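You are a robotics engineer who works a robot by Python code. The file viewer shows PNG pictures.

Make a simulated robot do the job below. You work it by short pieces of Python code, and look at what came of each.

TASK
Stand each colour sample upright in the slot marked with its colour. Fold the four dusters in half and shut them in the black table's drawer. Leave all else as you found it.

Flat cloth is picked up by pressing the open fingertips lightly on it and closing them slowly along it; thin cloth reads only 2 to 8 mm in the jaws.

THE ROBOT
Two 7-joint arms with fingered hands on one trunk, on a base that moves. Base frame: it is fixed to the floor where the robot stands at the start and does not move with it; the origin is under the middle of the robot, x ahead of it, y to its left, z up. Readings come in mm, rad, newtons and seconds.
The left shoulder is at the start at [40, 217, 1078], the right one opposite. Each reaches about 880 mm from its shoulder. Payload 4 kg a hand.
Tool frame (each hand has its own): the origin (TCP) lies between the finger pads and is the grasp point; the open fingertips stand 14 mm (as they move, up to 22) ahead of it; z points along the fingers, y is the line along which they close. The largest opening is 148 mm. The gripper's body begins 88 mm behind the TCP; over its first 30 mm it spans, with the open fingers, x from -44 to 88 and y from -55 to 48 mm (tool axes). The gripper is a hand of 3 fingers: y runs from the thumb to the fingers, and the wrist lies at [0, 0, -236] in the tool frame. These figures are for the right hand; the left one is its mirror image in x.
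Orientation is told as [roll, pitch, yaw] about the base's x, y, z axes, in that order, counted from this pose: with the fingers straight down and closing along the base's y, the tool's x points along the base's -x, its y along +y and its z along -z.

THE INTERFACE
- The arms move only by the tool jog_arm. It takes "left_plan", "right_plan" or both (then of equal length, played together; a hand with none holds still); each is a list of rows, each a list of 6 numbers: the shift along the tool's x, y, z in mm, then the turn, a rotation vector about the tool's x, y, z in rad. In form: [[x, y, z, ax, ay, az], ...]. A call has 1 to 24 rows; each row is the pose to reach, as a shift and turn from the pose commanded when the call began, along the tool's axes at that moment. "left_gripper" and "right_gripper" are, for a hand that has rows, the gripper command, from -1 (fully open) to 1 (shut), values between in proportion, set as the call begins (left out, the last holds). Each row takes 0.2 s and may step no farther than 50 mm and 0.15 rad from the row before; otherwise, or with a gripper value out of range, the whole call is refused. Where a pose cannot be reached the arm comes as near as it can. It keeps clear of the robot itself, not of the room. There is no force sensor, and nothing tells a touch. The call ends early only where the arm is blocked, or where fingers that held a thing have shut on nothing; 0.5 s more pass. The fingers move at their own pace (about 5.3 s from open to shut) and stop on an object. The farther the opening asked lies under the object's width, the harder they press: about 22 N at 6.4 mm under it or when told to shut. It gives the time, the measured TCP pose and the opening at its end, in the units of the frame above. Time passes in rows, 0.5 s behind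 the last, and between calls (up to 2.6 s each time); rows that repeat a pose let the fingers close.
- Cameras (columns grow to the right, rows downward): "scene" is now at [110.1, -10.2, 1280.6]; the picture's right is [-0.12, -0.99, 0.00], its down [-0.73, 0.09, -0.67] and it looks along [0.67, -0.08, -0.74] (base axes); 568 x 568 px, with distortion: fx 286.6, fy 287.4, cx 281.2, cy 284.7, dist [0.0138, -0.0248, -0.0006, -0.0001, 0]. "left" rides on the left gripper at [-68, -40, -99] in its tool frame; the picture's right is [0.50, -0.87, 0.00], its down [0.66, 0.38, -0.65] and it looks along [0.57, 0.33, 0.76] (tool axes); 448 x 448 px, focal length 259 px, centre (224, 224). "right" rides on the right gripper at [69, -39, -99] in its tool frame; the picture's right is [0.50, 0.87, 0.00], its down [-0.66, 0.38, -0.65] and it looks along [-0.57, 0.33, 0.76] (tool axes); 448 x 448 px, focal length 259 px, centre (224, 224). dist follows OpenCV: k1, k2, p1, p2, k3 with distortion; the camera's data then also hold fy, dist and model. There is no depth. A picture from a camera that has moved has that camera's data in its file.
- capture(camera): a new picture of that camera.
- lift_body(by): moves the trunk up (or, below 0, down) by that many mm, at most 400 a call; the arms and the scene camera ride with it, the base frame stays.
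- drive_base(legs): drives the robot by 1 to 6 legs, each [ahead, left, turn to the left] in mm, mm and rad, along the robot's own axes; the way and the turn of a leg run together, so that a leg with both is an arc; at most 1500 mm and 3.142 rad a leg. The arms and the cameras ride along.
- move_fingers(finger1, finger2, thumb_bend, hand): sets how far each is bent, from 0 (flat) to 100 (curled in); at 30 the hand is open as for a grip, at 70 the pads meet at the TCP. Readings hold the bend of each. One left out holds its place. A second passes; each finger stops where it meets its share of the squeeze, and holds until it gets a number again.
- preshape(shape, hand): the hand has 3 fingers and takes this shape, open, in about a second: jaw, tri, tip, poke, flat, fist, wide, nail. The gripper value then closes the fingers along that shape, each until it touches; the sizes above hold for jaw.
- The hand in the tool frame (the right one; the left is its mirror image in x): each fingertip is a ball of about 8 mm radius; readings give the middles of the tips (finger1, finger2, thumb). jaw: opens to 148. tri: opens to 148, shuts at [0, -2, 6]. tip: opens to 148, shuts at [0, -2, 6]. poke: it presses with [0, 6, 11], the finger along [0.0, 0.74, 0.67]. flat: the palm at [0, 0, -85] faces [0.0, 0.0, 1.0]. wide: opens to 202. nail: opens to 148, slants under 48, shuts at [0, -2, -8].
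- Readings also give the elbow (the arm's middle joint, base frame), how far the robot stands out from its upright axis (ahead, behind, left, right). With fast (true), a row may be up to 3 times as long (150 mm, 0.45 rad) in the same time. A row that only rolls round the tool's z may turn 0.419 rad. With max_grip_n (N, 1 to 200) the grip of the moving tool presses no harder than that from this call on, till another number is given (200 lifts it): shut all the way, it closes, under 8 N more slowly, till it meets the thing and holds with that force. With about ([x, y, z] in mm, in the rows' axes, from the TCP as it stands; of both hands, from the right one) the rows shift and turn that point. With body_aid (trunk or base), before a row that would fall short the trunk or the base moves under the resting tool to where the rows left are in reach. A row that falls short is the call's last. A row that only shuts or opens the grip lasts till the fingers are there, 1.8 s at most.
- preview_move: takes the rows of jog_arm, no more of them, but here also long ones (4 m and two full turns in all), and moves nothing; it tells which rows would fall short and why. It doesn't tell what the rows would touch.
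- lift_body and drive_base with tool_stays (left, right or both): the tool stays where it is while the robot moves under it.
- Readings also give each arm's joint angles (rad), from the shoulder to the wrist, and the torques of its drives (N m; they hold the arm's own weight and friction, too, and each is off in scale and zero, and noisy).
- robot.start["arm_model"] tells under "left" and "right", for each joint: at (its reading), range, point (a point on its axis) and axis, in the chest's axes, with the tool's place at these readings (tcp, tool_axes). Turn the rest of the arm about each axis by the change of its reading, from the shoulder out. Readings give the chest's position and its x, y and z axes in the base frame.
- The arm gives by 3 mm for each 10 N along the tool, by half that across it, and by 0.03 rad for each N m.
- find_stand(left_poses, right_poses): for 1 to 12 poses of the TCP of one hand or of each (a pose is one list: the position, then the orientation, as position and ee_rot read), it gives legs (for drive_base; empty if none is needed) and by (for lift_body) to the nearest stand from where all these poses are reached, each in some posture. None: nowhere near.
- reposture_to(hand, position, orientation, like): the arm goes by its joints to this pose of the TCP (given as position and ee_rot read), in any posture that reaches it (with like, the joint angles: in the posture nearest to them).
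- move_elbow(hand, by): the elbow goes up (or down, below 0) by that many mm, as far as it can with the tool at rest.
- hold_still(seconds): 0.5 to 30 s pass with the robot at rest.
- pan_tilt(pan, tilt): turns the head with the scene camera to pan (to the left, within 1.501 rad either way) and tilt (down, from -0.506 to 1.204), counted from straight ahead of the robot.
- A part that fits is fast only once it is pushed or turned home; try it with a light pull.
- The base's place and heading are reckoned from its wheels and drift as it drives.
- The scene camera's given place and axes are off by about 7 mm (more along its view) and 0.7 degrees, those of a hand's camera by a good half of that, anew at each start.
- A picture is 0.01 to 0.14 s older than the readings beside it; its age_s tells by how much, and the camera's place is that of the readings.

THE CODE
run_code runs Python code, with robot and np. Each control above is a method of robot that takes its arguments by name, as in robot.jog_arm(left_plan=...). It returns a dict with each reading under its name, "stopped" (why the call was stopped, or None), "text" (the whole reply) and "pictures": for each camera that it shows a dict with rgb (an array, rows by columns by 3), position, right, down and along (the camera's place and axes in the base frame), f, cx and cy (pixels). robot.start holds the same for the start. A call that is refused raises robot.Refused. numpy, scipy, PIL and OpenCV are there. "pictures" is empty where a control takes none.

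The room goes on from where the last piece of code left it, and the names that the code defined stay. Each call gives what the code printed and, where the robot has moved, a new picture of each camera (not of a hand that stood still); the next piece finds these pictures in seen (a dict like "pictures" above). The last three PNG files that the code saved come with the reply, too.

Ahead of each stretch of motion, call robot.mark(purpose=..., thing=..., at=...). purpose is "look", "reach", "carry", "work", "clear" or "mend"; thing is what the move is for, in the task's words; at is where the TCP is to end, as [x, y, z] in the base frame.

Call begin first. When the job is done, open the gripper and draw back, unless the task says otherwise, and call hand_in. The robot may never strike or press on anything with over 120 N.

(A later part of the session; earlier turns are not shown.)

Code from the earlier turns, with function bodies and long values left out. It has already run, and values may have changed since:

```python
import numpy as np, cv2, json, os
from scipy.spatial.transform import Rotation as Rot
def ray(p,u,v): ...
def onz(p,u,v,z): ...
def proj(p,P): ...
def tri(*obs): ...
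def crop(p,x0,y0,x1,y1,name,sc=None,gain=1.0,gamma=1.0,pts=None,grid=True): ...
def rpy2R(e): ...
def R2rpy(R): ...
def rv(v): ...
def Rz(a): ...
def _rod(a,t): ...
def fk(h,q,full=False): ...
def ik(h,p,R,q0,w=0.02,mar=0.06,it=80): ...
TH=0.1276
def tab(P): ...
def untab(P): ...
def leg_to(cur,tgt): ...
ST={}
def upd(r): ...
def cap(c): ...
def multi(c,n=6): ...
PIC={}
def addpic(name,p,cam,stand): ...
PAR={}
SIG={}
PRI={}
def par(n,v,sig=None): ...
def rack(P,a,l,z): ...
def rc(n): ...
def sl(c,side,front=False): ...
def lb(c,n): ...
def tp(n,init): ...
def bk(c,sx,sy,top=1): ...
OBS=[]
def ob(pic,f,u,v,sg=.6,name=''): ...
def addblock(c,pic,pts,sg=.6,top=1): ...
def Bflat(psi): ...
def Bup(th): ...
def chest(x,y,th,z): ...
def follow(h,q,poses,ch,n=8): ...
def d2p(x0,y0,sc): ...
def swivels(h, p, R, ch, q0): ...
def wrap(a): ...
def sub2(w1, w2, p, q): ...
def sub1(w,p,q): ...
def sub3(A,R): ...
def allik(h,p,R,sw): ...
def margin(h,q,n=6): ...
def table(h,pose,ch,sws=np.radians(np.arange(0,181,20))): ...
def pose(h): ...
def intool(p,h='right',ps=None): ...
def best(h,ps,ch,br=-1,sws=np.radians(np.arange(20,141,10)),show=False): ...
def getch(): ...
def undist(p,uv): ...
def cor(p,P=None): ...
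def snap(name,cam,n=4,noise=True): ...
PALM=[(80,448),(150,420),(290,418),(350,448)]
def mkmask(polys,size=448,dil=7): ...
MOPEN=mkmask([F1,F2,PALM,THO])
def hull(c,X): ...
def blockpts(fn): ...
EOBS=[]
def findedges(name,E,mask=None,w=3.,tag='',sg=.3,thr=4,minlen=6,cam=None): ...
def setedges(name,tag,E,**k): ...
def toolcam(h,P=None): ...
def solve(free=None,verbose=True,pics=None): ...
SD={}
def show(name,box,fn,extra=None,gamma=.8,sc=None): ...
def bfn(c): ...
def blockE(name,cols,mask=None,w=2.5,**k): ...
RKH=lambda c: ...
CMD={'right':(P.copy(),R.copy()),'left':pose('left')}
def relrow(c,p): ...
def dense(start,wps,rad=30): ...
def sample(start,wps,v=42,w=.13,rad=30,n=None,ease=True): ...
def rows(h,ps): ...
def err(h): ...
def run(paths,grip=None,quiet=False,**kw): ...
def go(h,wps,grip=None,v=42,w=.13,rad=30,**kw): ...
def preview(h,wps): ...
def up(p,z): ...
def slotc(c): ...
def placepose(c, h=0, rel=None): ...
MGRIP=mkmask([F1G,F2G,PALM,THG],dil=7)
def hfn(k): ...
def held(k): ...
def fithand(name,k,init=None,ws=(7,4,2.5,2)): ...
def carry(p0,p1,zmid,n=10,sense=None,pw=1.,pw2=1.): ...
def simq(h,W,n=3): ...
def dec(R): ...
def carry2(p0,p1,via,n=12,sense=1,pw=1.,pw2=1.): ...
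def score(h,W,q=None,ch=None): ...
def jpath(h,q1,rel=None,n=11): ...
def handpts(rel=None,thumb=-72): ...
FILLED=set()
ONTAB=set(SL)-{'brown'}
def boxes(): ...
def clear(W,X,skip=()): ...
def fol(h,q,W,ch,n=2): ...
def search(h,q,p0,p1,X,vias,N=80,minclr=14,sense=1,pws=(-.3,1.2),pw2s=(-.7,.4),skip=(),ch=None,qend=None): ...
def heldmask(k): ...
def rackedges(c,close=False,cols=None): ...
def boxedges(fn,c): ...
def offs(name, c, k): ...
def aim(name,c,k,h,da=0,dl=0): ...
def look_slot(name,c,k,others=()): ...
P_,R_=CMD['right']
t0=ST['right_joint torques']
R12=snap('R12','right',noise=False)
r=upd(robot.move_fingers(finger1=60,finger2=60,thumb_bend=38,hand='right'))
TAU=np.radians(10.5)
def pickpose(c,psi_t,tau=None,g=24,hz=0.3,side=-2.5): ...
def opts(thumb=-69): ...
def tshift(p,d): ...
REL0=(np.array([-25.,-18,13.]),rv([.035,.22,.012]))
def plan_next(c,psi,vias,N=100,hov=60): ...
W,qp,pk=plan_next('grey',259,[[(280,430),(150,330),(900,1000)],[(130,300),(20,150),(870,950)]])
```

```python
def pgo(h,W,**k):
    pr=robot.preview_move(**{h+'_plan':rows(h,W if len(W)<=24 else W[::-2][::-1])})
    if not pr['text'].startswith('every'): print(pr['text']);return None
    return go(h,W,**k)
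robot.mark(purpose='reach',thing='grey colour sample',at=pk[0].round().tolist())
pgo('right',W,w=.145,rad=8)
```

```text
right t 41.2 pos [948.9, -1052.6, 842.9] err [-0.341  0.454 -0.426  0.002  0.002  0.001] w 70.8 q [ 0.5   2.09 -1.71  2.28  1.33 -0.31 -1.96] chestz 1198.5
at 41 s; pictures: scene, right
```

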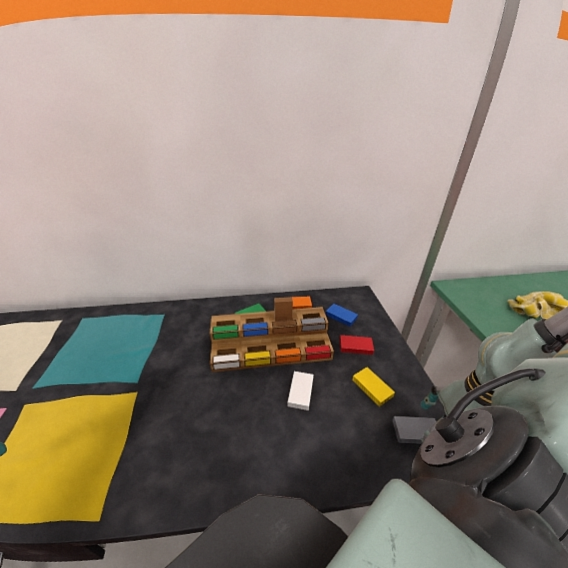

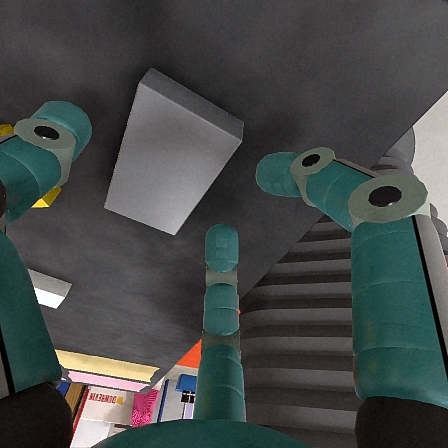

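```python
F1O=[(255,175),(262,155),(300,150),(322,145),(336,158),(375,176),(405,172),(425,190),(448,260),(448,448),(352,448),(350,230),(310,205),(270,196)]
F2O=[(204,235),(213,223),(230,223),(239,235),(248,448),(192,448)]
THO2=[(0,140),(20,118),(40,101),(65,99),(87,112),(93,133),(75,165),(66,188),(5,228),(35,280),(62,385),(75,448),(0,448)]
MOPEN2=mkmask([F1O,F2O,PALM,THO2])
def look_block(name,c,others=(),extra=None):
    p=snap(name,'right');mk=MOPEN2 if extra is None else MOPEN2|extra;old=PAR['b_'+c].copy()
    OBS[:]=[o for o in OBS if o[4]!=c];EOBS[:]=[e for e in EOBS if e['tag']!=c]
    PRI['b_'+c]=old.copy();SIG['b_'+c]=np.array([5,5,.08])
    for w in(8,4,2):
        n=blockE(name,[c],mk,w=w);solve(free=['b_'+c],pics=[name],verbose=False)
    e=[x for x in EOBS if x['pic']==name]
    print(c,n,'moved',PAR['b_'+c]-old,'sd',SD['b_'+c]);solve(free=['n_'+name,'b_'+c],pics=[name],verbose=[]);print('n',PAR['n_'+name])
    show(name,(0,40,448,340),'a.png')
look_block('R13','grey')
pk=pickpose('grey',259);print(pk[0]-CMD['right'][0])
```

```text
grey [7] moved [-0.512  0.477  0.003] sd [0.077 0.071 0.002]
n [ 0.005 -0.006  0.101 -0.    -0.    -0.   ]
[ -0.427   0.455 -24.   ]
at 41 s; pictures: a.png
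```

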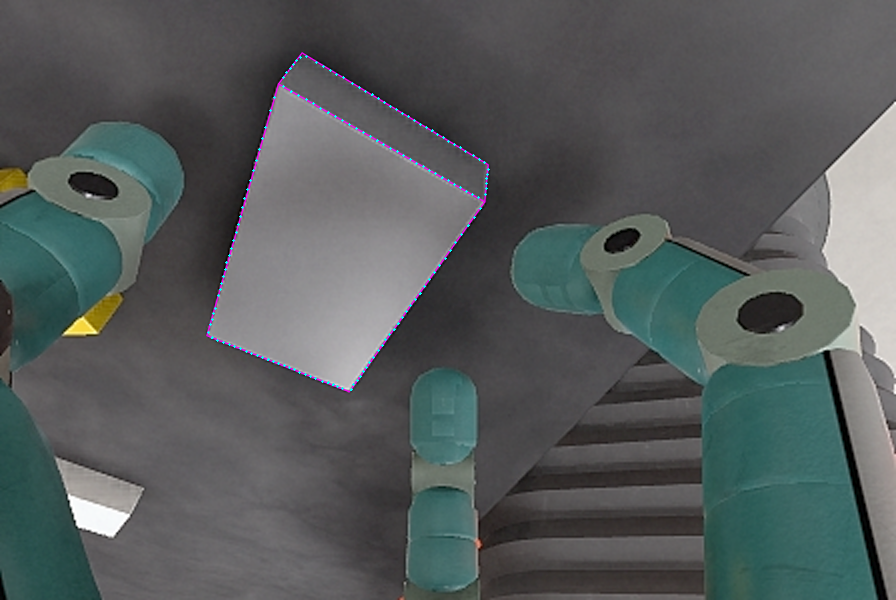

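```python
def grasp(c,pk,name):
    go('right',[pk],v=15)
    r=upd(robot.move_fingers(finger1=66,finger2=66,thumb_bend=62,hand='right'));print(ST['right_grip_width'],ST['right_bend'],ST['right_fingertips'],err('right'))
    p=snap(name,'right',noise=False);Pq,Rq=pose('right');b=PAR['b_'+c];B=Bflat(b[2] if (Bflat(b[2])[:,0]@Rq[:,0])>0 else b[2]+np.pi)
    init=np.r_[Rq.T@(np.array([b[0],b[1],PAR['zt'][0]+8.6])-Pq),Rot.from_matrix(Rq.T@B).as_rotvec()];tp_=np.array(ST['right_fingertips']);init[1]=(tp_[:2,1].mean()+tp_[2,1])/2;print('init',init)
    fithand(name,'h_'+c,init);c0,M=held('h_'+c);print('tips in block',((tp_-c0)@M).round(1).tolist());show(name,(60,80,300,300),'a.png');ONTAB.discard(c)
grasp('grey',pk,'R14')
```

```text
right t 42.3 pos [948.5, -1052.6, 819.0] err [ 0.085  0.401 -0.606  0.001  0.003  0.005] w 70.3 q [ 0.58  2.03 -1.8   2.25  1.2  -0.34 -1.85] chestz 1198.5
44.2 [61.0, 61.0, 53.0] [[20.8, 11.7, 7.2], [-16.8, 15.3, 9.0], [-0.9, -43.3, 7.6]] [ 1.365  1.012 -2.674 -0.001  0.01   0.005]
init [-24.594 -14.9    16.412   0.002   0.173  -0.005]
h_grey 4 [-26.002 -17.452  16.155   0.04    0.173   0.174] [ 2.3  9.9 10. ] +- [0.397 0.399 0.55  0.013 0.005 0.008]
tips in block [[52.0, 20.3, -1.4], [15.9, 30.3, -6.3], [21.2, -30.1, -3.4]]
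at 43 s; pictures: scene, right, a.png
```

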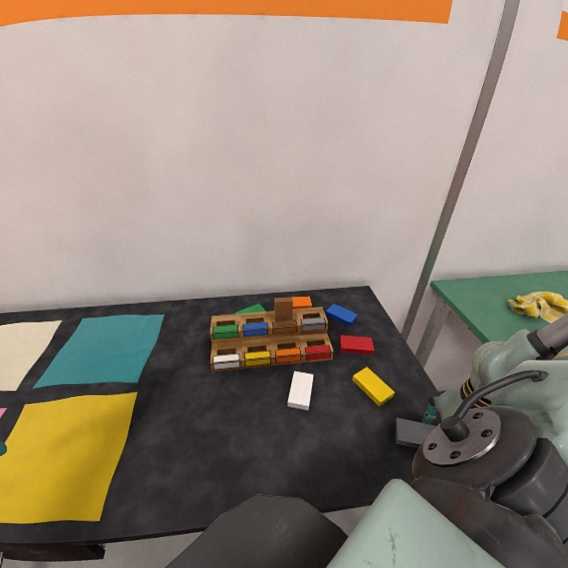

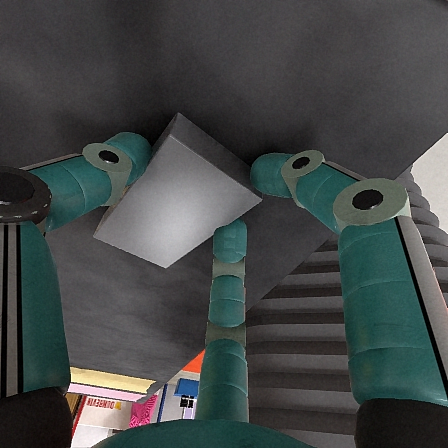

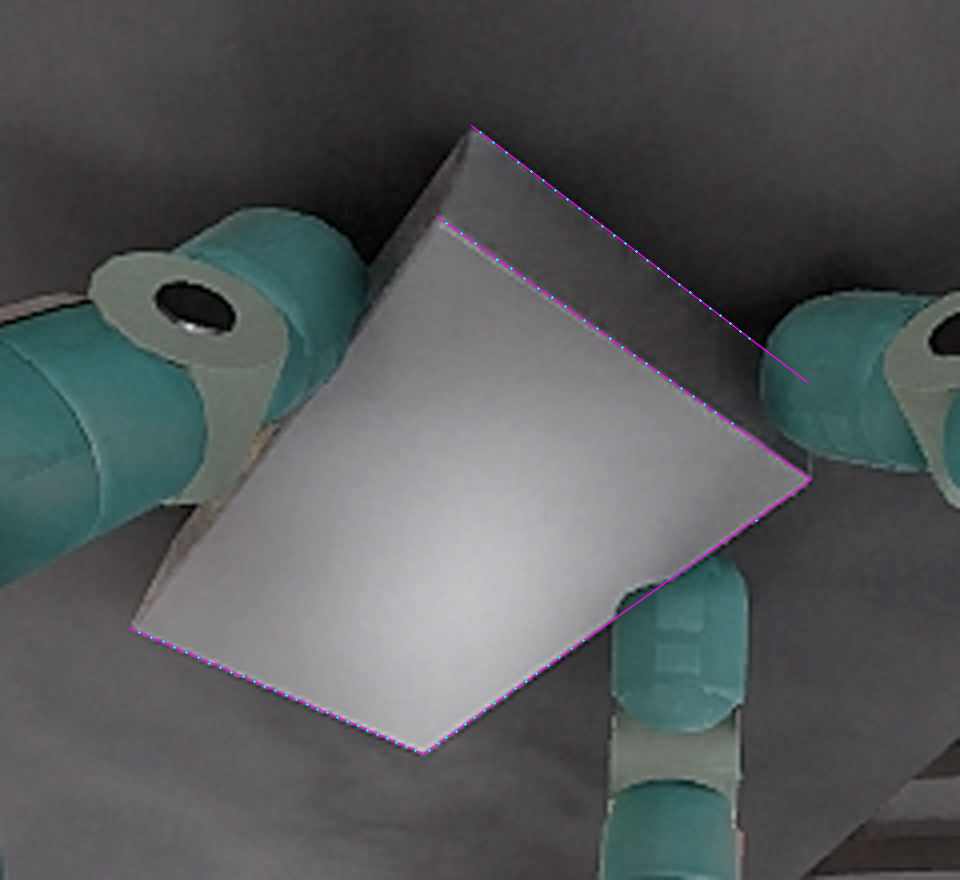

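```python
robot.mark(purpose='mend',thing='grey colour sample',at=CMD['right'][0].round().tolist())
r=upd(robot.move_fingers(finger1=60,finger2=60,thumb_bend=38,hand='right'));print(ST['right_bend'],ST['right_fingertips'],err('right'))
Pq,Rq=pose('right');c0,M=held('h_grey');Xw=Pq+Rq@(c0+[0,-3,0]);B=Rq@M;PAR['b_grey']=np.array([Xw[0],Xw[1],np.arctan2(B[1,0],B[0,0])]);ONTAB.add('grey')
look_block('R15','grey')
```

```text
[61.0, 60.0, 38.0] [[19.2, 12.3, 9.2], [-19.0, 17.4, 8.9], [0.2, -73.0, 6.5]] [ 1.745  1.284 -3.456 -0.001  0.014  0.005]
grey [5] moved [ 0.629  1.406 -0.008] sd [0.137 0.083 0.003]
n [-0.006 -0.014 -0.042 -0.     0.     0.   ]
at 44 s; pictures: scene, right, a.png
```

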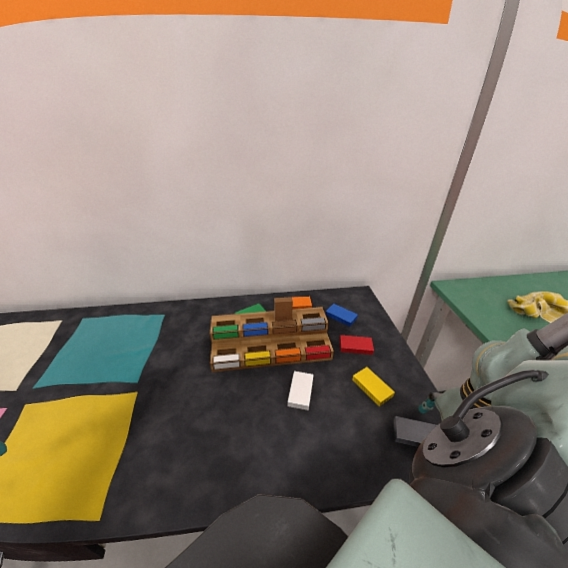

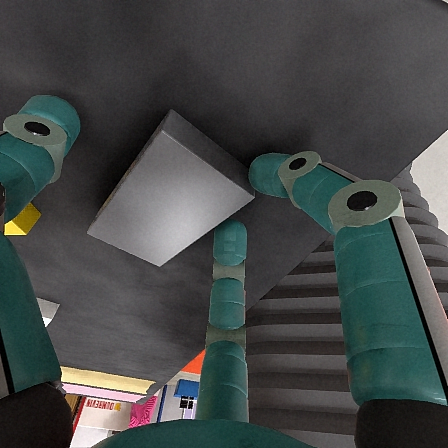

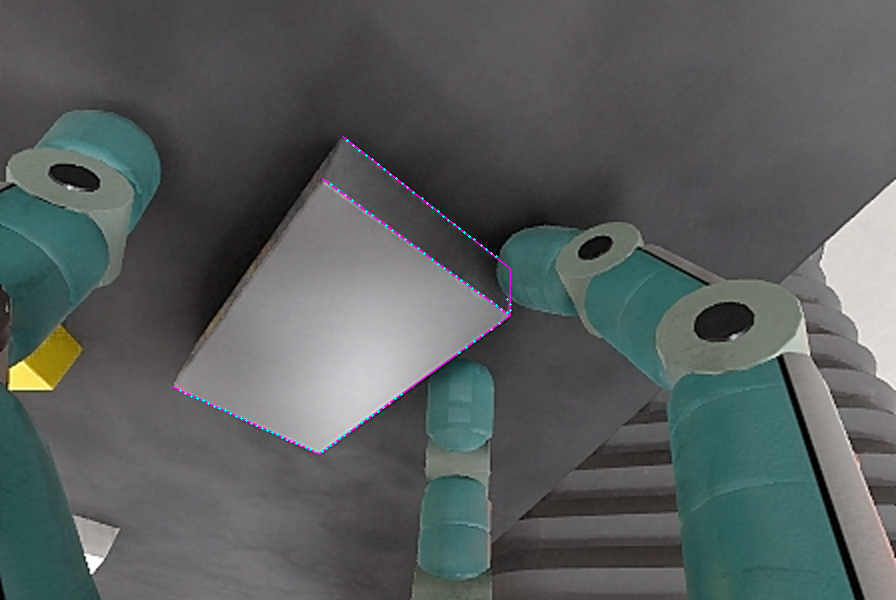

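```python
TAU=np.radians(12)
def pickpose(c,psi_t,tau=None,g=22.5,hz=0.2,side=-3.):
    tau=tau or TAU;b=PAR['b_'+c];psi=b[2] if np.cos(b[2]-TH-np.radians(psi_t))>0 else b[2]+np.pi
    B=Bflat(psi);Rr=rv([0,-tau,0]);f1=Rr@np.array([13.1,7.6,6.]);t=np.array([g-Rr[0,2]*6,25-side,-8-hz-f1[2]])
    return np.array([b[0],b[1],PAR['zt'][0]])+B@t,B@Rr
def setfingers():
    upd(robot.move_fingers(finger1=66,finger2=66,thumb_bend=38,hand='right'));print(ST['right_bend'],ST['right_fingertips'])
pk=pickpose('grey',259)
go('right',[up(tshift(CMD['right'],[1,2,0]),22),up(pk,24)],v=20,rad=8)
setfingers()
MOPEN2=MOPEN|mkmask([THO2])
look_block('R16','grey')
pk=pickpose('grey',259)
def grasp(c,pk,name):
    go('right',[pk],v=15)
    r=upd(robot.move_fingers(thumb_bend=62,hand='right'));print(ST['right_grip_width'],ST['right_bend'],ST['right_fingertips'],err('right'))
    p=snap(name,'right',noise=False);Pq,Rq=pose('right');b=PAR['b_'+c];B=Bflat(b[2] if (Bflat(b[2])[:,0]@Rq[:,0])>0 else b[2]+np.pi)
    init=np.r_[Rq.T@(np.array([b[0],b[1],PAR['zt'][0]+8.6])-Pq),Rot.from_matrix(Rq.T@B).as_rotvec()];tp_=np.array(ST['right_fingertips']);init[1]=(tp_[:2,1].mean()+tp_[2,1])/2;print('init',init)
    PAR.pop('h_'+c,None);EOBS[:]=[e for e in EOBS if not(e['tag']=='held')]
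    fithand(name,'h_'+c,init);c0,M=held('h_'+c);print('tips in block',((tp_-c0)@M).round(1).tolist());show(name,(60,80,300,300),'a.png');ONTAB.discard(c)
grasp('grey',pk,'R17')
```

```text
right t 45.9 pos [937.0, -1042.1, 841.3] err [-0.405  0.4   -0.217 -0.002 -0.004  0.001] w 69.6 q [ 0.72  2.12 -1.86  2.34  1.18 -0.4  -1.65] chestz 1198.4
[66.0, 65.0, 40.0] [[14.2, 8.4, 6.2], [-14.2, 7.9, 6.3], [-0.5, -69.7, 6.4]]
grey [7] moved [ 1.721  3.262 -0.032] sd [0.077 0.075 0.002]
n [-0.017 -0.033  0.136  0.     0.     0.   ]
right t 47.6 pos [938.7, -1038.6, 818.0] err [ 0.08  -0.286 -1.036 -0.006 -0.002 -0.004] w 62.4 q [ 0.82  2.06 -1.96  2.31  1.08 -0.44 -1.52] chestz 1198.4
46.3 [65.0, 65.0, 50.0] [[11.9, 12.1, 7.2], [-14.5, 10.5, 6.4], [0.0, -47.4, 6.7]] [ 0.449 -0.037 -2.137 -0.004  0.    -0.004]
init [-21.859 -18.05   14.968   0.003   0.209   0.005]
h_grey 6 [-22.075 -19.262  14.095   0.018   0.184   0.023] [ 1.  10.5  1.3] +- [0.226 0.071 0.328 0.006 0.004 0.002]
tips in block [[35.4, 30.5, -1.0], [9.6, 29.4, -6.6], [22.3, -28.8, -2.8]]
at 49 s; pictures: scene, right, a.png
```

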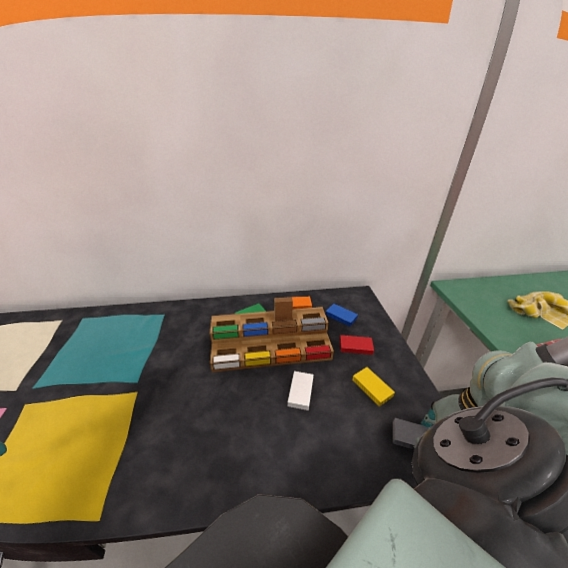

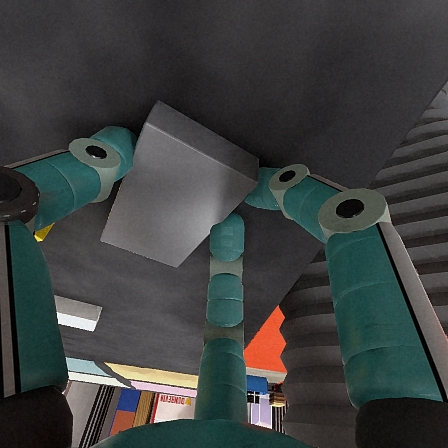

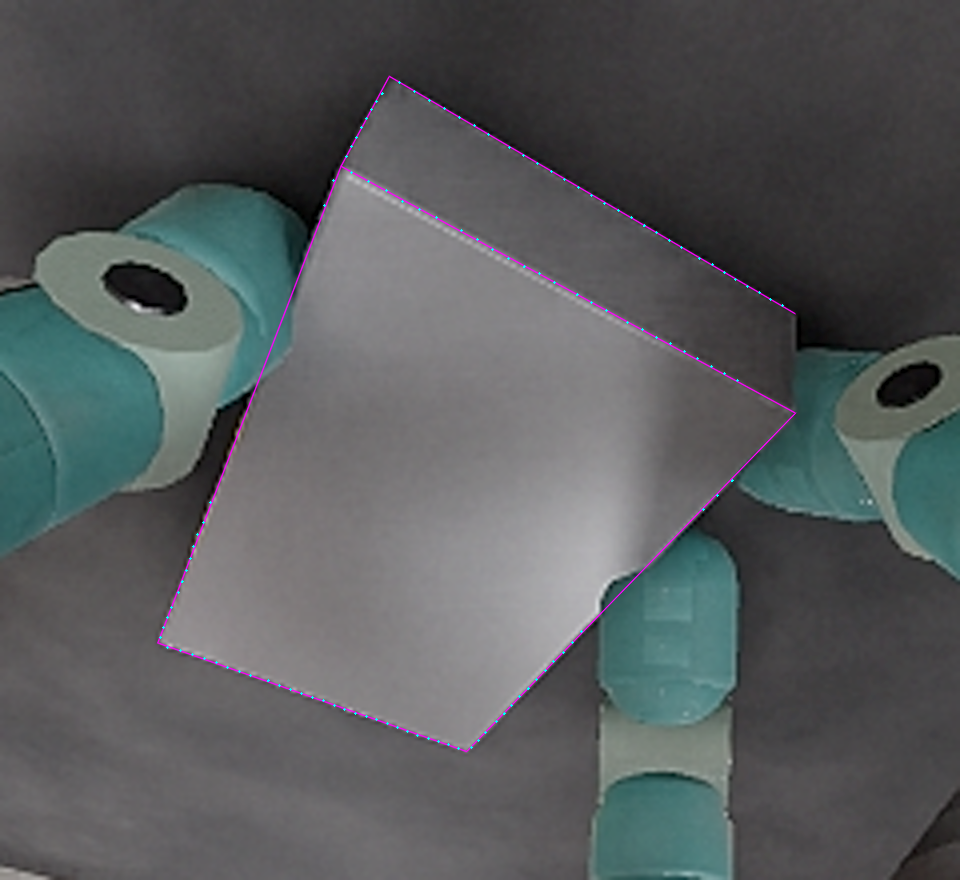

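```python
def plan_carry(c,vias,N=80,lift=45,h=15,**k):
    rel=held('h_'+c);rel=(rel[0],rv([.015,.04,0])@rel[1]);p0=up(CMD['right'],lift);pl=placepose(c,h,rel);ch=getch();q=fol('right',np.array(ST['right_joint angles']),[p0],ch)[0][-1]
    W,inf=search('right',q,p0,pl,handpts(rel,-47),vias,N=N,**k);W=[p0]+W;print(clear(W,handpts(rel,-47)),len(sample(CMD['right'],W,w=.145,rad=8)));return W
W=plan_carry('grey',[[(140,330),(20,200),(870,960)],[(330,460),(150,260),(950,1030)]])
robot.mark(purpose='carry',thing='grey colour sample',at=placepose('grey',-21.5,held('h_grey'))[0].round().tolist())
pgo('right',W,w=.145,rad=8)
```

```text
60 {'mg': np.float64(0.16), 'e': np.float64(0.1), 'q2': np.float64(2.09), 'L': 407, 'J': np.float64(4.4), 'ez': 1027, 'cl': (16.5, 'rack', 11, 16), 'via': [array([285., 187., 892.]), array([433., 158., 986.])], 'pw': np.float64(1.89), 'pw2': np.float64(1.2), 'end': array([-0.03,  1.23, -0.37,  2.11,  0.12, -1.5 , -2.66])}
(14.7, 'rack', 14, 13) 21
right t 53.5 pos [1271.7, -840.3, 959.0] err [-0.002 -0.076  0.372  0.001 -0.004 -0.001] w 46.6 q [ 0.23  1.36 -0.74  2.13  0.17 -1.58 -2.44] chestz 1197.8
at 53 s; pictures: scene, right
```

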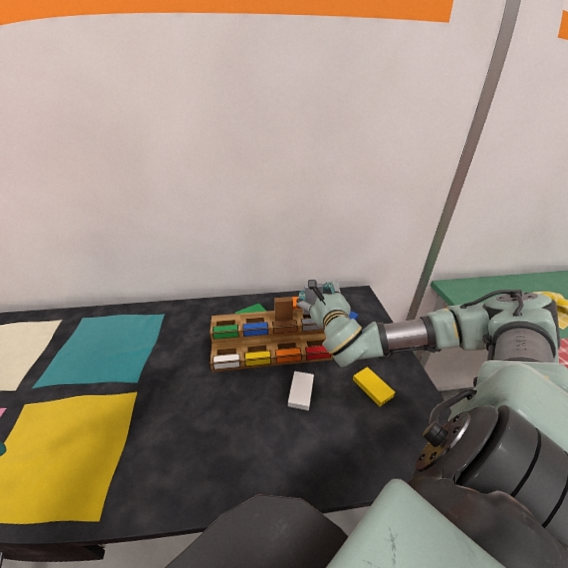

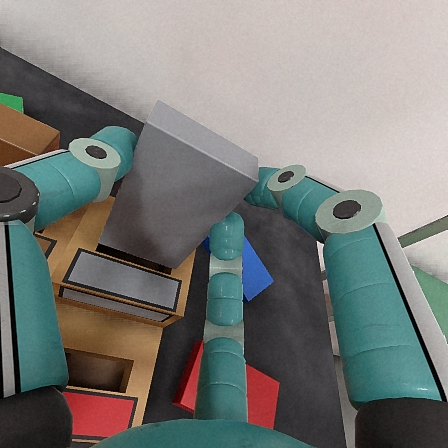

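```python
def look_slot(name,c,k,others=(),box=(50,80,290,340)):
    p=snap(name,'right',n=6);kk=k+'_'+name;fithand(name,kk,PAR[k],ws=(5,3,2));PAR[k]=PAR[kk].copy()
    SIG['n_'+name]=np.array([1.,1,1,.002,.002,.002])
    for it,w in enumerate((3,1.5,1.5)):
        cc=cor(p);mk=MGRIP|heldmask(kk)|mkmask([hull(cc,np.array([slotc(f)+Rz(PAR['rp'][2])@[i*9,j*25,z] for i in(-1,1) for j in(-1,1) for z in(0,69)])) for f in FILLED if f!=c])
        n=setedges(name,'rack',rackedges(cc,True),mask=mk,w=w);blockE(name,others,mk|mkmask([RKH(cc)]),w=2.5)
        solve(free=['n_'+name],pics=[name],verbose=False)
    o=offs(name,c,kk);print(name,'edges',n,'n',PAR['n_'+name],'+-',SD['n_'+name][:3],'\n offset a,l,h',o[0],'turn',o[1]);show(name,box,'a.png',gamma=.65);return kk
kk=look_slot('R18','grey','h_grey')
```

```text
h_grey_R18 6 [-21.915 -19.421  12.85    0.031   0.169   0.03 ] [1.8 9.7 1.7] +- [0.243 0.073 0.35  0.007 0.004 0.002]
R18 edges 13 n [ 0.063  0.249 -0.266  0.     0.     0.001] +- [0.355 0.353 0.231] 
 offset a,l,h [-3.321  0.964 15.197] turn [ 0.321  3.237 -0.236]
at 53 s; pictures: a.png
```

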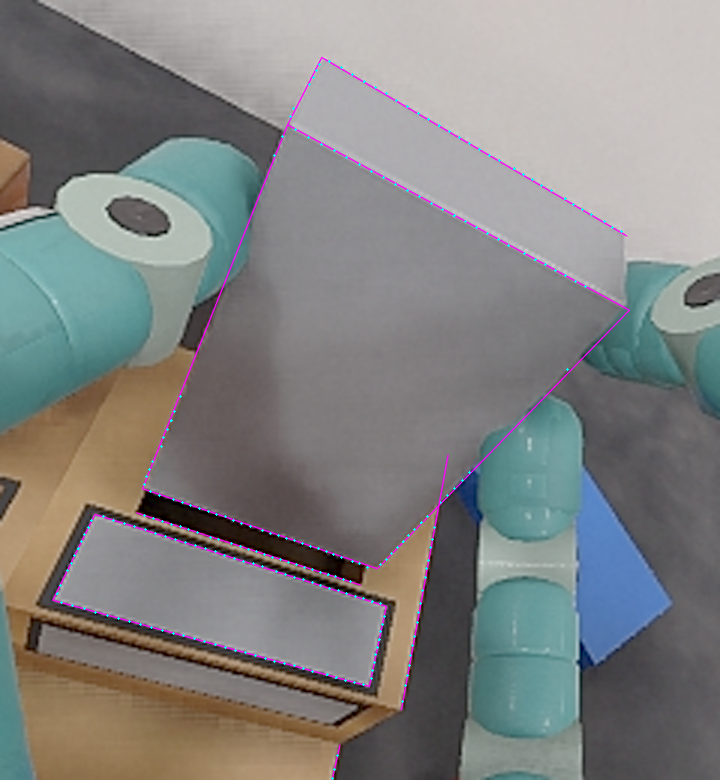

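```python
def hnow(name,c,k): return offs(name,c,k)[0]
go('right',[aim('R18','grey',kk,3.5)],v=12)
kk2=look_slot('R19','grey','h_grey',box=(60,200,220,330))
print(offs('R19','grey',kk)[:2])
crop(PIC['R19'],60,200,220,330,'b.png',gamma=.6,grid=False)
```

```text
right t 54.3 pos [1270.9, -841.2, 947.3] err [ 0.25   0.13  -0.038 -0.003 -0.002 -0.003] w 46.6 q [ 0.2   1.33 -0.77  2.09  0.05 -1.59 -2.39] chestz 1197.8
h_grey_R19 6 [-21.864 -19.386  12.806   0.037   0.17    0.031] [2.1 9.7 1.8] +- [0.244 0.072 0.353 0.006 0.004 0.002]
R19 edges 12 n [ 0.292  0.161  0.198  0.001  0.    -0.   ] +- [0.329 0.331 0.221] 
 offset a,l,h [ 0.068 -0.49   4.364] turn [-0.073 -0.172  0.183]
(array([ 0.077, -0.543,  4.305]), array([-0.181, -0.138, -0.168]))
at 54 s; pictures: scene, right, a.png, b.png
```

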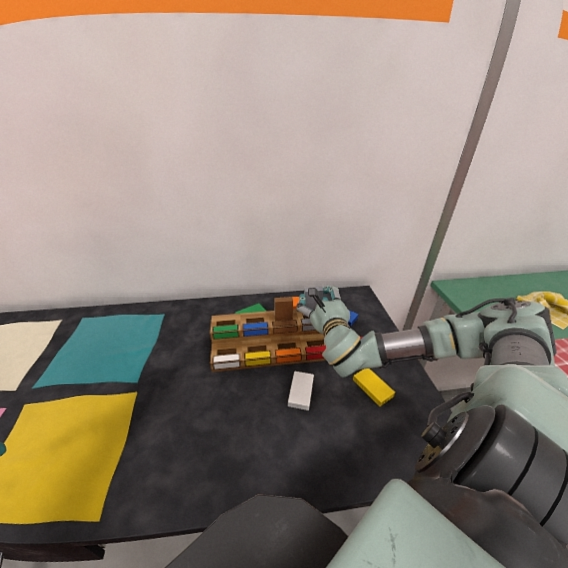

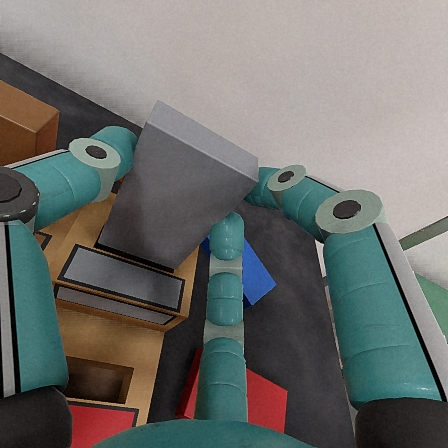

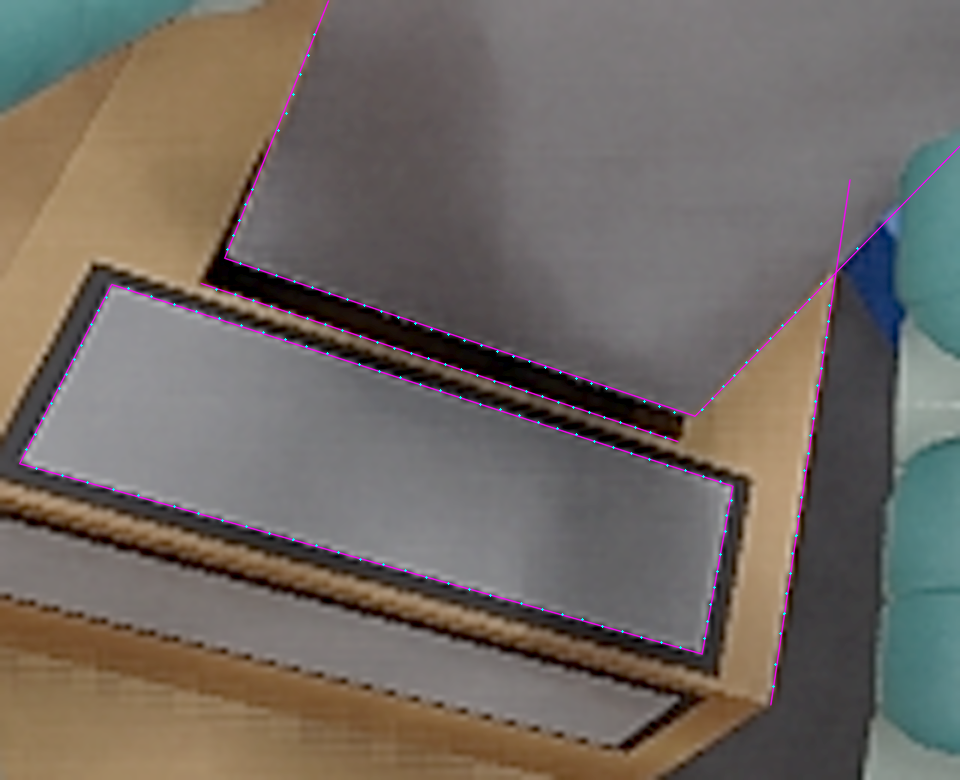

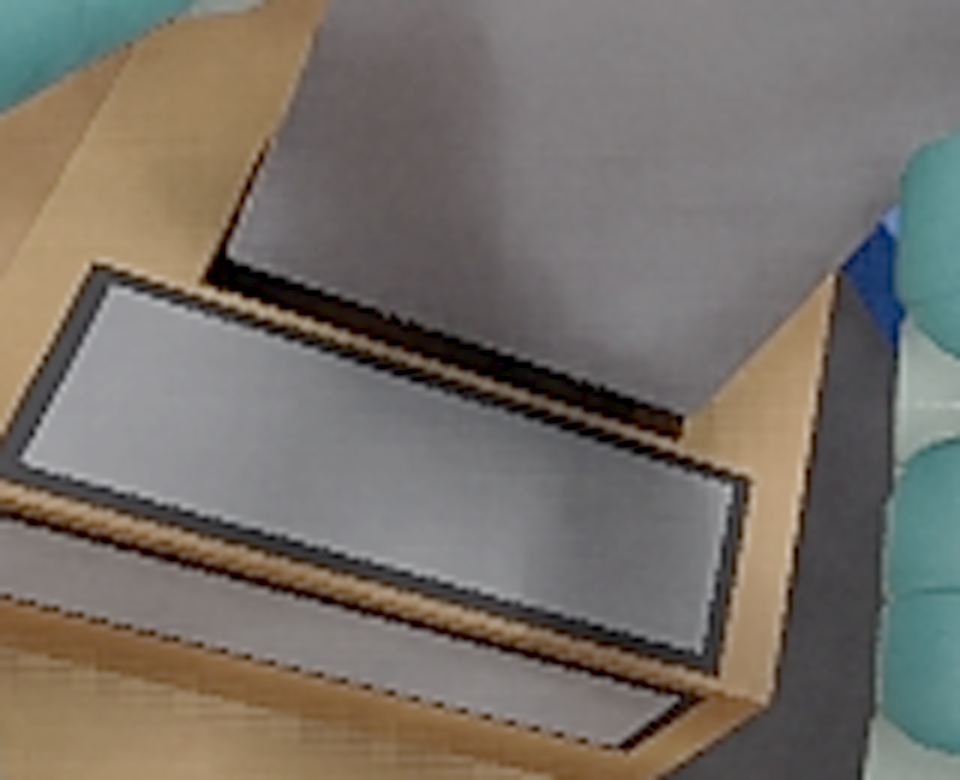

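```python
def insert(name,c,kk,hb=-20.5,dl=0,da=0):
    a1=aim(name,c,kk,2.5,dl=dl,da=da);a2=aim(name,c,kk,-7,dl=dl,da=da);a3=aim(name,c,kk,hb,dl=dl-.4,da=da-.2)
    run({'right':[a1,up(a1,-2.5),up(a1,-6),a2]})
    p=snap(name+'b','right',noise=False);fithand(name+'b',kk+'b',PAR[kk],ws=(4,2));d=PAR[kk+'b']-PAR[kk];e=err('right');print('shift in hand',d)
    if d[0]+e[0]>2.2 or np.abs(d[3:]).max()>.04: print('RESISTS');return False
    go('right',[a3],v=8);return True
def release(c,thumb=38,f=62):
    robot.mark(purpose='clear',thing=c+' colour sample',at=(CMD['right'][0]+[-35,0,10]).round().tolist())
    upd(robot.move_fingers(finger1=f,finger2=f,thumb_bend=thumb,hand='right'));print(ST['right_bend'],ST['right_fingertips'],err('right'));FILLED.add(c)
if insert('R19','grey',kk2): release('grey',43)
```

```text
right t 55.7 pos [1270.8, -840.5, 935.4] err [-0.292 -0.157 -0.044 -0.001  0.001 -0.004] w 46.6 q [ 0.19  1.3  -0.78  2.06  0.02 -1.58 -2.38] chestz 1197.8
h_grey_R19b 6 [-21.983 -19.283  13.301   0.026   0.173   0.026] [1.5 9.9 1.5] +- [0.241 0.083 0.353 0.006 0.004 0.002]
shift in hand [-0.119  0.103  0.495 -0.011  0.003 -0.005]
right t 56.5 pos [1270.7, -841.3, 921.8] err [-0.401  0.22  -0.015 -0.002  0.001 -0.004] w 46.6 q [ 0.18  1.28 -0.79  2.03 -0.01 -1.57 -2.37] chestz 1197.8
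[62.0, 62.0, 44.0] [[18.3, 12.6, 5.7], [-18.9, 12.3, 6.5], [-0.3, -58.0, 5.6]] [ 0.043  0.262  0.212 -0.001  0.001 -0.004]
at 58 s; pictures: scene, right
```

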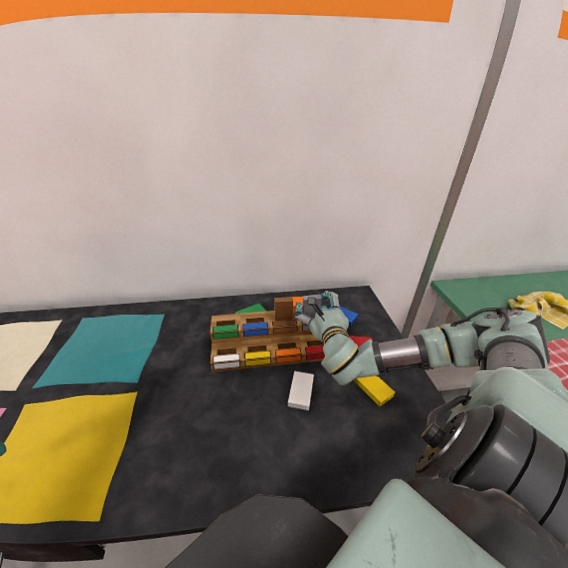

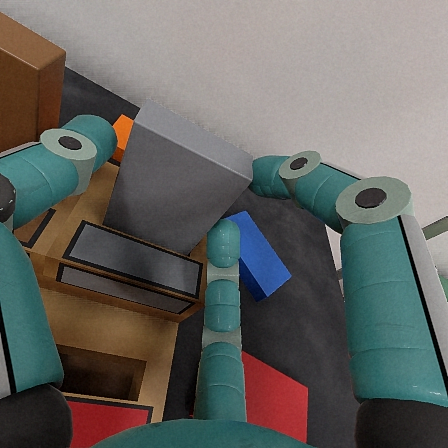

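```python
def plan_next(c,psi,vias,N=100,hov=60,sense=-1,dy=4,**k):
    p0=CMD['right'];r1=tshift(p0,[0,dy,0]);r2=tshift(p0,[4,dy,-35]);pk=pickpose(c,psi);ch=getch();X=opts(-60)
    q=fol('right',np.array(ST['right_joint angles']),[r1,r2],ch)[0][-1]
    W,inf=search('right',q,r2,up(pk,hov),X,vias,N=N,sense=sense,pws=(-1,.4),pw2s=(-.5,.8),minclr=14,**k)
    W=[r2]+W+[up(pk,26)];Q,e,ez=fol('right',np.array(ST['right_joint angles']),W+[pk,up(pk,45)],ch);print('at pick',Q[-2].round(2),round(e,1),'clear',clear(W,X,skip=[c]),clear([pk],handpts(None,-72),skip=[c,'table']))
    return r1,W,pk
def reach(c,r1,W,pk):
    pr=robot.preview_move(right_plan=rows('right',W+[pk]))
    if not pr['text'].startswith('every'): print(pr['text']);return False
    robot.mark(purpose='reach',thing=c+' colour sample',at=pk[0].round().tolist())
    run({'right':[r1]+sample(r1,W,w=.145,rad=8)});return True
r1,W,pk=plan_next('blue',224,[[(380,470),(60,200),(900,1000)],[(440,520),(30,120),(880,960)]])
if reach('blue',r1,W,pk):
    setfingers();look_block('R20','blue')
```

```text
4 {'mg': np.float64(0.19), 'e': np.float64(0.1), 'q2': np.float64(1.59), 'L': 213, 'J': np.float64(3.1), 'ez': 1102, 'cl': (17.2, 'in grey', 2, 2), 'via': [array([385., 104., 968.]), array([467.,  60., 951.])], 'pw': np.float64(0.46), 'pw2': np.float64(1.68), 'end': array([ 0.68,  1.2 , -0.48,  1.07,  1.83, -1.74, -1.51])}
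at pick [ 0.61  1.13 -0.49  0.97  1.75 -1.58 -1.63] 0.0 clear (17.2, 'in grey', 4, 2) (21.6, 'red', 0, 6)
right t 64.4 pos [1321.2, -931.2, 842.7] err [-0.207  0.002  0.354 -0.002  0.001  0.   ] w 57.1 q [ 0.62  1.19 -0.5   1.04  1.81 -1.63 -1.57] chestz 1197.8
[66.0, 66.0, 41.0] [[12.8, 7.8, 5.8], [-13.6, 8.6, 6.1], [0.3, -69.0, 6.0]]
blue [7] moved [ 0.23   0.275 -0.   ] sd [0.075 0.072 0.002]
n [-0.002 -0.002  0.026  0.     0.     0.   ]
at 65 s; pictures: scene, right, a.png
```

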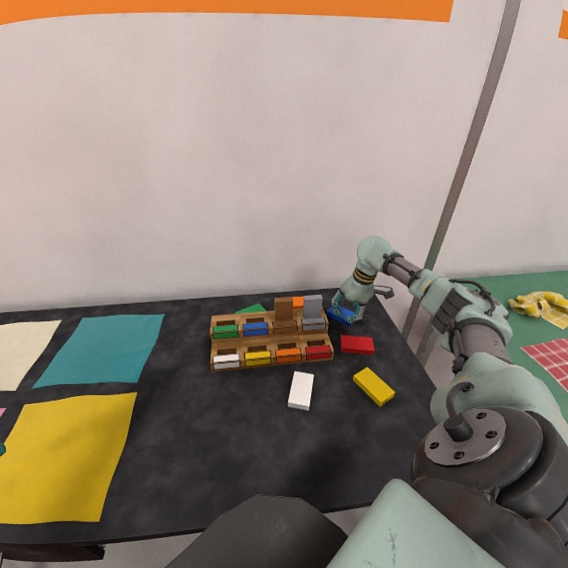

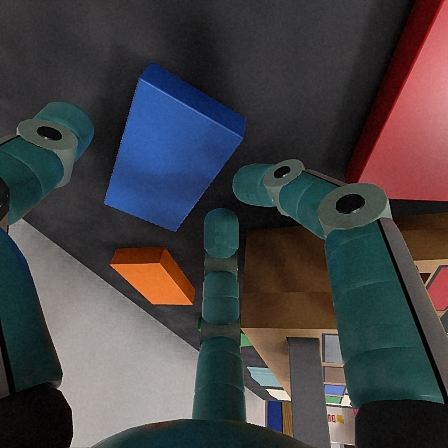

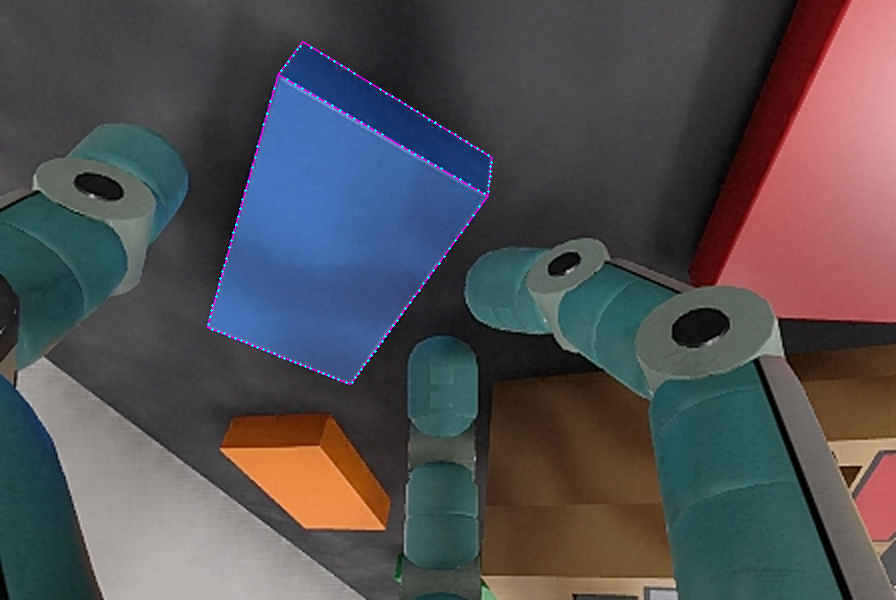

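```python
print(blockE('R20',['orange'],MOPEN2,w=4));solve(free=['b_orange'],verbose=True)
pk=pickpose('blue',224,g=23.5,hz=0)
grasp('blue',pk,'R21')
W=plan_carry('blue',[[(330,480),(20,200),(900,1050)],[(300,440),(300,420),(950,1080)]],N=200,minclr=14)
```

```text
[9]
b_orange [1415.894 -789.912    1.642] +- [0.16  0.225 0.004]
n 427 median 0.27 outliers 1
right t 66.3 pos [1320.5, -931.8, 817.4] err [-0.165  0.177 -0.575 -0.002  0.001 -0.002] w 61.7 q [ 0.6   1.15 -0.49  1.    1.77 -1.57 -1.62] chestz 1197.8
46.8 [65.0, 65.0, 51.0] [[12.6, 13.7, 6.3], [-12.3, 12.9, 5.9], [0.1, -47.1, 7.3]] [-0.364 -0.479 -0.839 -0.002  0.003 -0.002]
init [-22.179 -16.9    13.661   0.002   0.206   0.002]
h_blue 6 [-22.659 -18.211  12.714   0.022   0.193   0.026] [ 1.3 11.   1.5] +- [0.245 0.073 0.347 0.006 0.004 0.002]
tips in block [[36.7, 30.9, -0.1], [12.3, 30.7, -5.3], [22.6, -29.5, -0.4]]
4 {'mg': np.float64(0.07), 'e': np.float64(0.1), 'q2': np.float64(1.3), 'L': 402, 'J': np.float64(3.1), 'ez': 1042, 'cl': (14.6, 'in grey', 1, 13), 'via': [array([410.,  49., 972.]), array([310., 306., 980.])], 'pw': np.float64(1.31), 'pw2': np.float64(0.54), 'end': array([ 0.87,  0.96, -1.28,  2.  ,  0.43, -2.  , -2.39])}
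(13.5, 'rack', 1, 15) 23
at 68 s; pictures: scene, right, a.png
```

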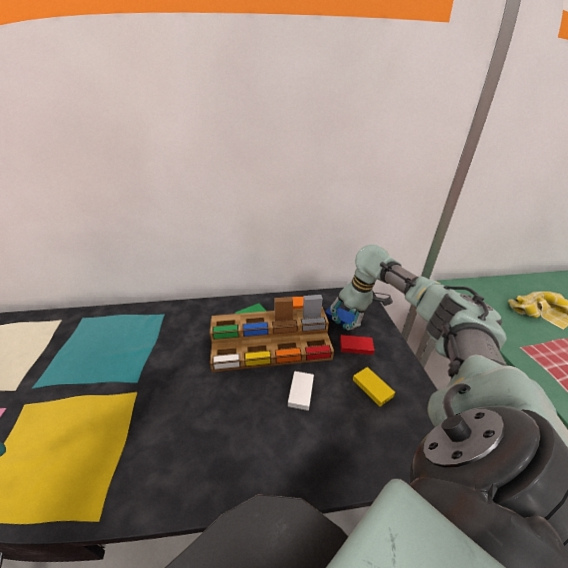

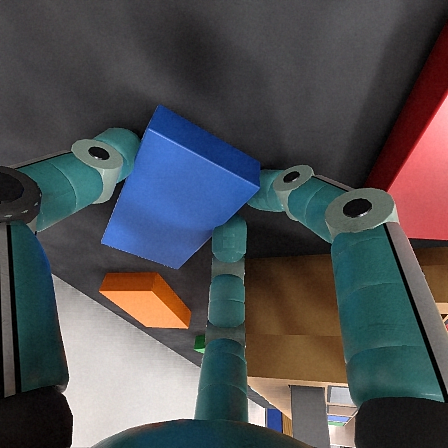

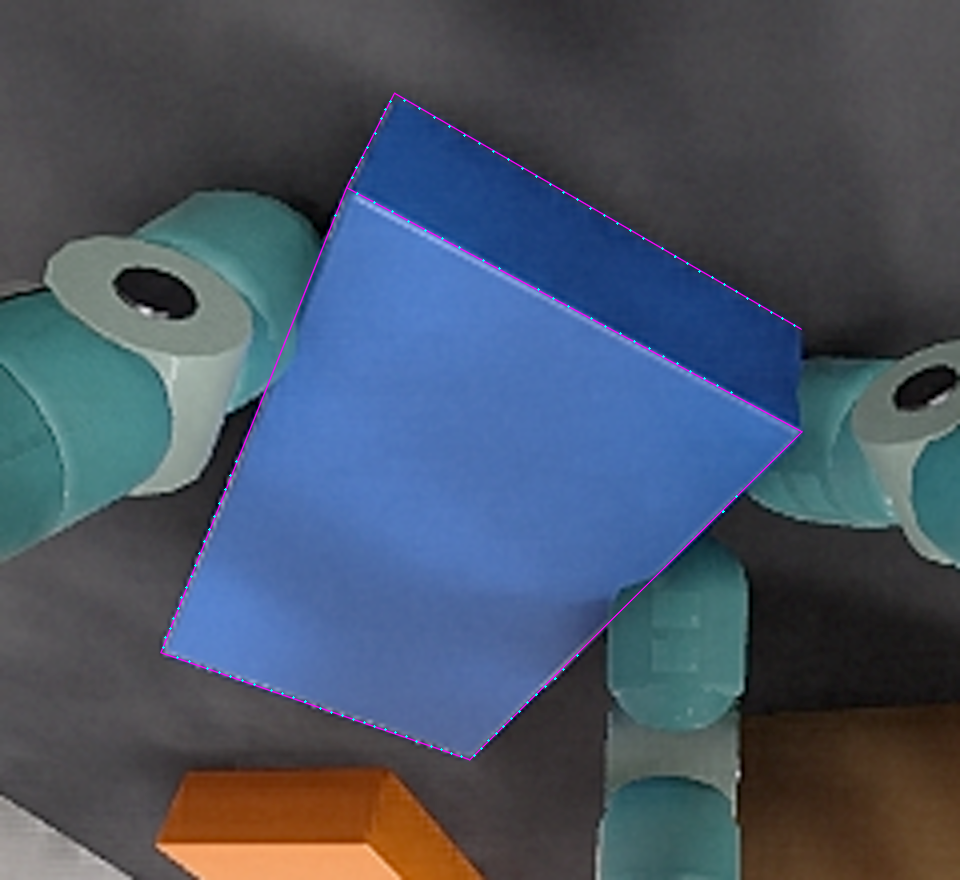

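```python
def handpts(rel=None,thumb=-72):
    X=[[13,8,6,9],[-13,8,6,9],[0,thumb,6,9],[28,16,-5,10],[-28,16,-5,10],[0,thumb-12,-12,10],[41,24,-37,12],[-41,24,-37,12],[0,min(-62,thumb+5),-42,12],[0,0,-105,52],[72,-41,-104,22],[0,0,-170,42],[0,0,-236,68],[36,21,-62,12],[-36,21,-62,12],[0,-50,-65,12]]
    if rel: X+=[[*(rel[0]+rel[1]@[i*45,j*25,k*8.6]),0] for i in(-1,-.5,0,.5,1) for j in(-1,0,1) for k in(-1,1)]
    return np.array(X,float)
def plan_carry(c,vias,N=80,lift=45,h=15,back=(0,0),**k):
    rel=held('h_'+c);rel=(rel[0],rv([.015,.015,0])@rel[1]);pa=up(CMD['right'],min(25,lift/2));p0=up(CMD['right'],lift);p0=(p0[0]+Rz(TH)@[*back,0],p0[1]);pl=placepose(c,h,rel);ch=getch();q=fol('right',np.array(ST['right_joint angles']),[p0],ch)[0][-1]
    W,inf=search('right',q,p0,up(pl,10),handpts(rel,-47),vias,N=N,**k);W=[pa,p0]+W+[pl];S=sample(CMD['right'],W,w=.145,rad=8);print(clear(S[1:],handpts(rel,-47)),len(S));return W
W=plan_carry('blue',[[(330,480),(20,200),(960,1100)],[(300,440),(300,420),(970,1100)]],N=300,minclr=24,lift=70,back=(-8,-15))
robot.mark(purpose='carry',thing='blue colour sample',at=placepose('blue',-21.5,held('h_blue'))[0].round().tolist())
if pgo('right',W,w=.145,rad=8): kk=look_slot('R22','blue','h_blue')
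```

```text
36 {'mg': np.float64(0.08), 'e': np.float64(0.0), 'q2': np.float64(1.23), 'L': 404, 'J': np.float64(3.5), 'ez': 1023, 'cl': (25.7, 'in grey', 1, 17), 'via': [array([ 454.,   35., 1052.]), array([ 369.,  369., 1032.])], 'pw': np.float64(2.21), 'pw2': np.float64(0.52), 'end': array([ 0.72,  0.92, -1.06,  2.01,  0.34, -1.97, -2.54])}
(14.7, 'rack', 23, 16) 25
right t 73.8 pos [1251.5, -676.7, 959.2] err [ 0.02  -0.148  0.263  0.002 -0.003 -0.003] w 46.8 q [ 0.91  0.97 -1.35  2.01  0.43 -2.02 -2.34] chestz 1197.9
h_blue_R22 6 [-22.405 -18.069  12.186   0.039   0.201   0.024] [ 2.2 11.5  1.4] +- [0.266 0.079 0.377 0.006 0.004 0.002]
R22 edges 29 n [ 0.194 -0.359 -0.046 -0.    -0.001  0.   ] +- [0.319 0.233 0.208] 
 offset a,l,h [-0.741 -0.349 15.208] turn [-0.239  0.518  0.286]
at 74 s; pictures: scene, right, a.png
```

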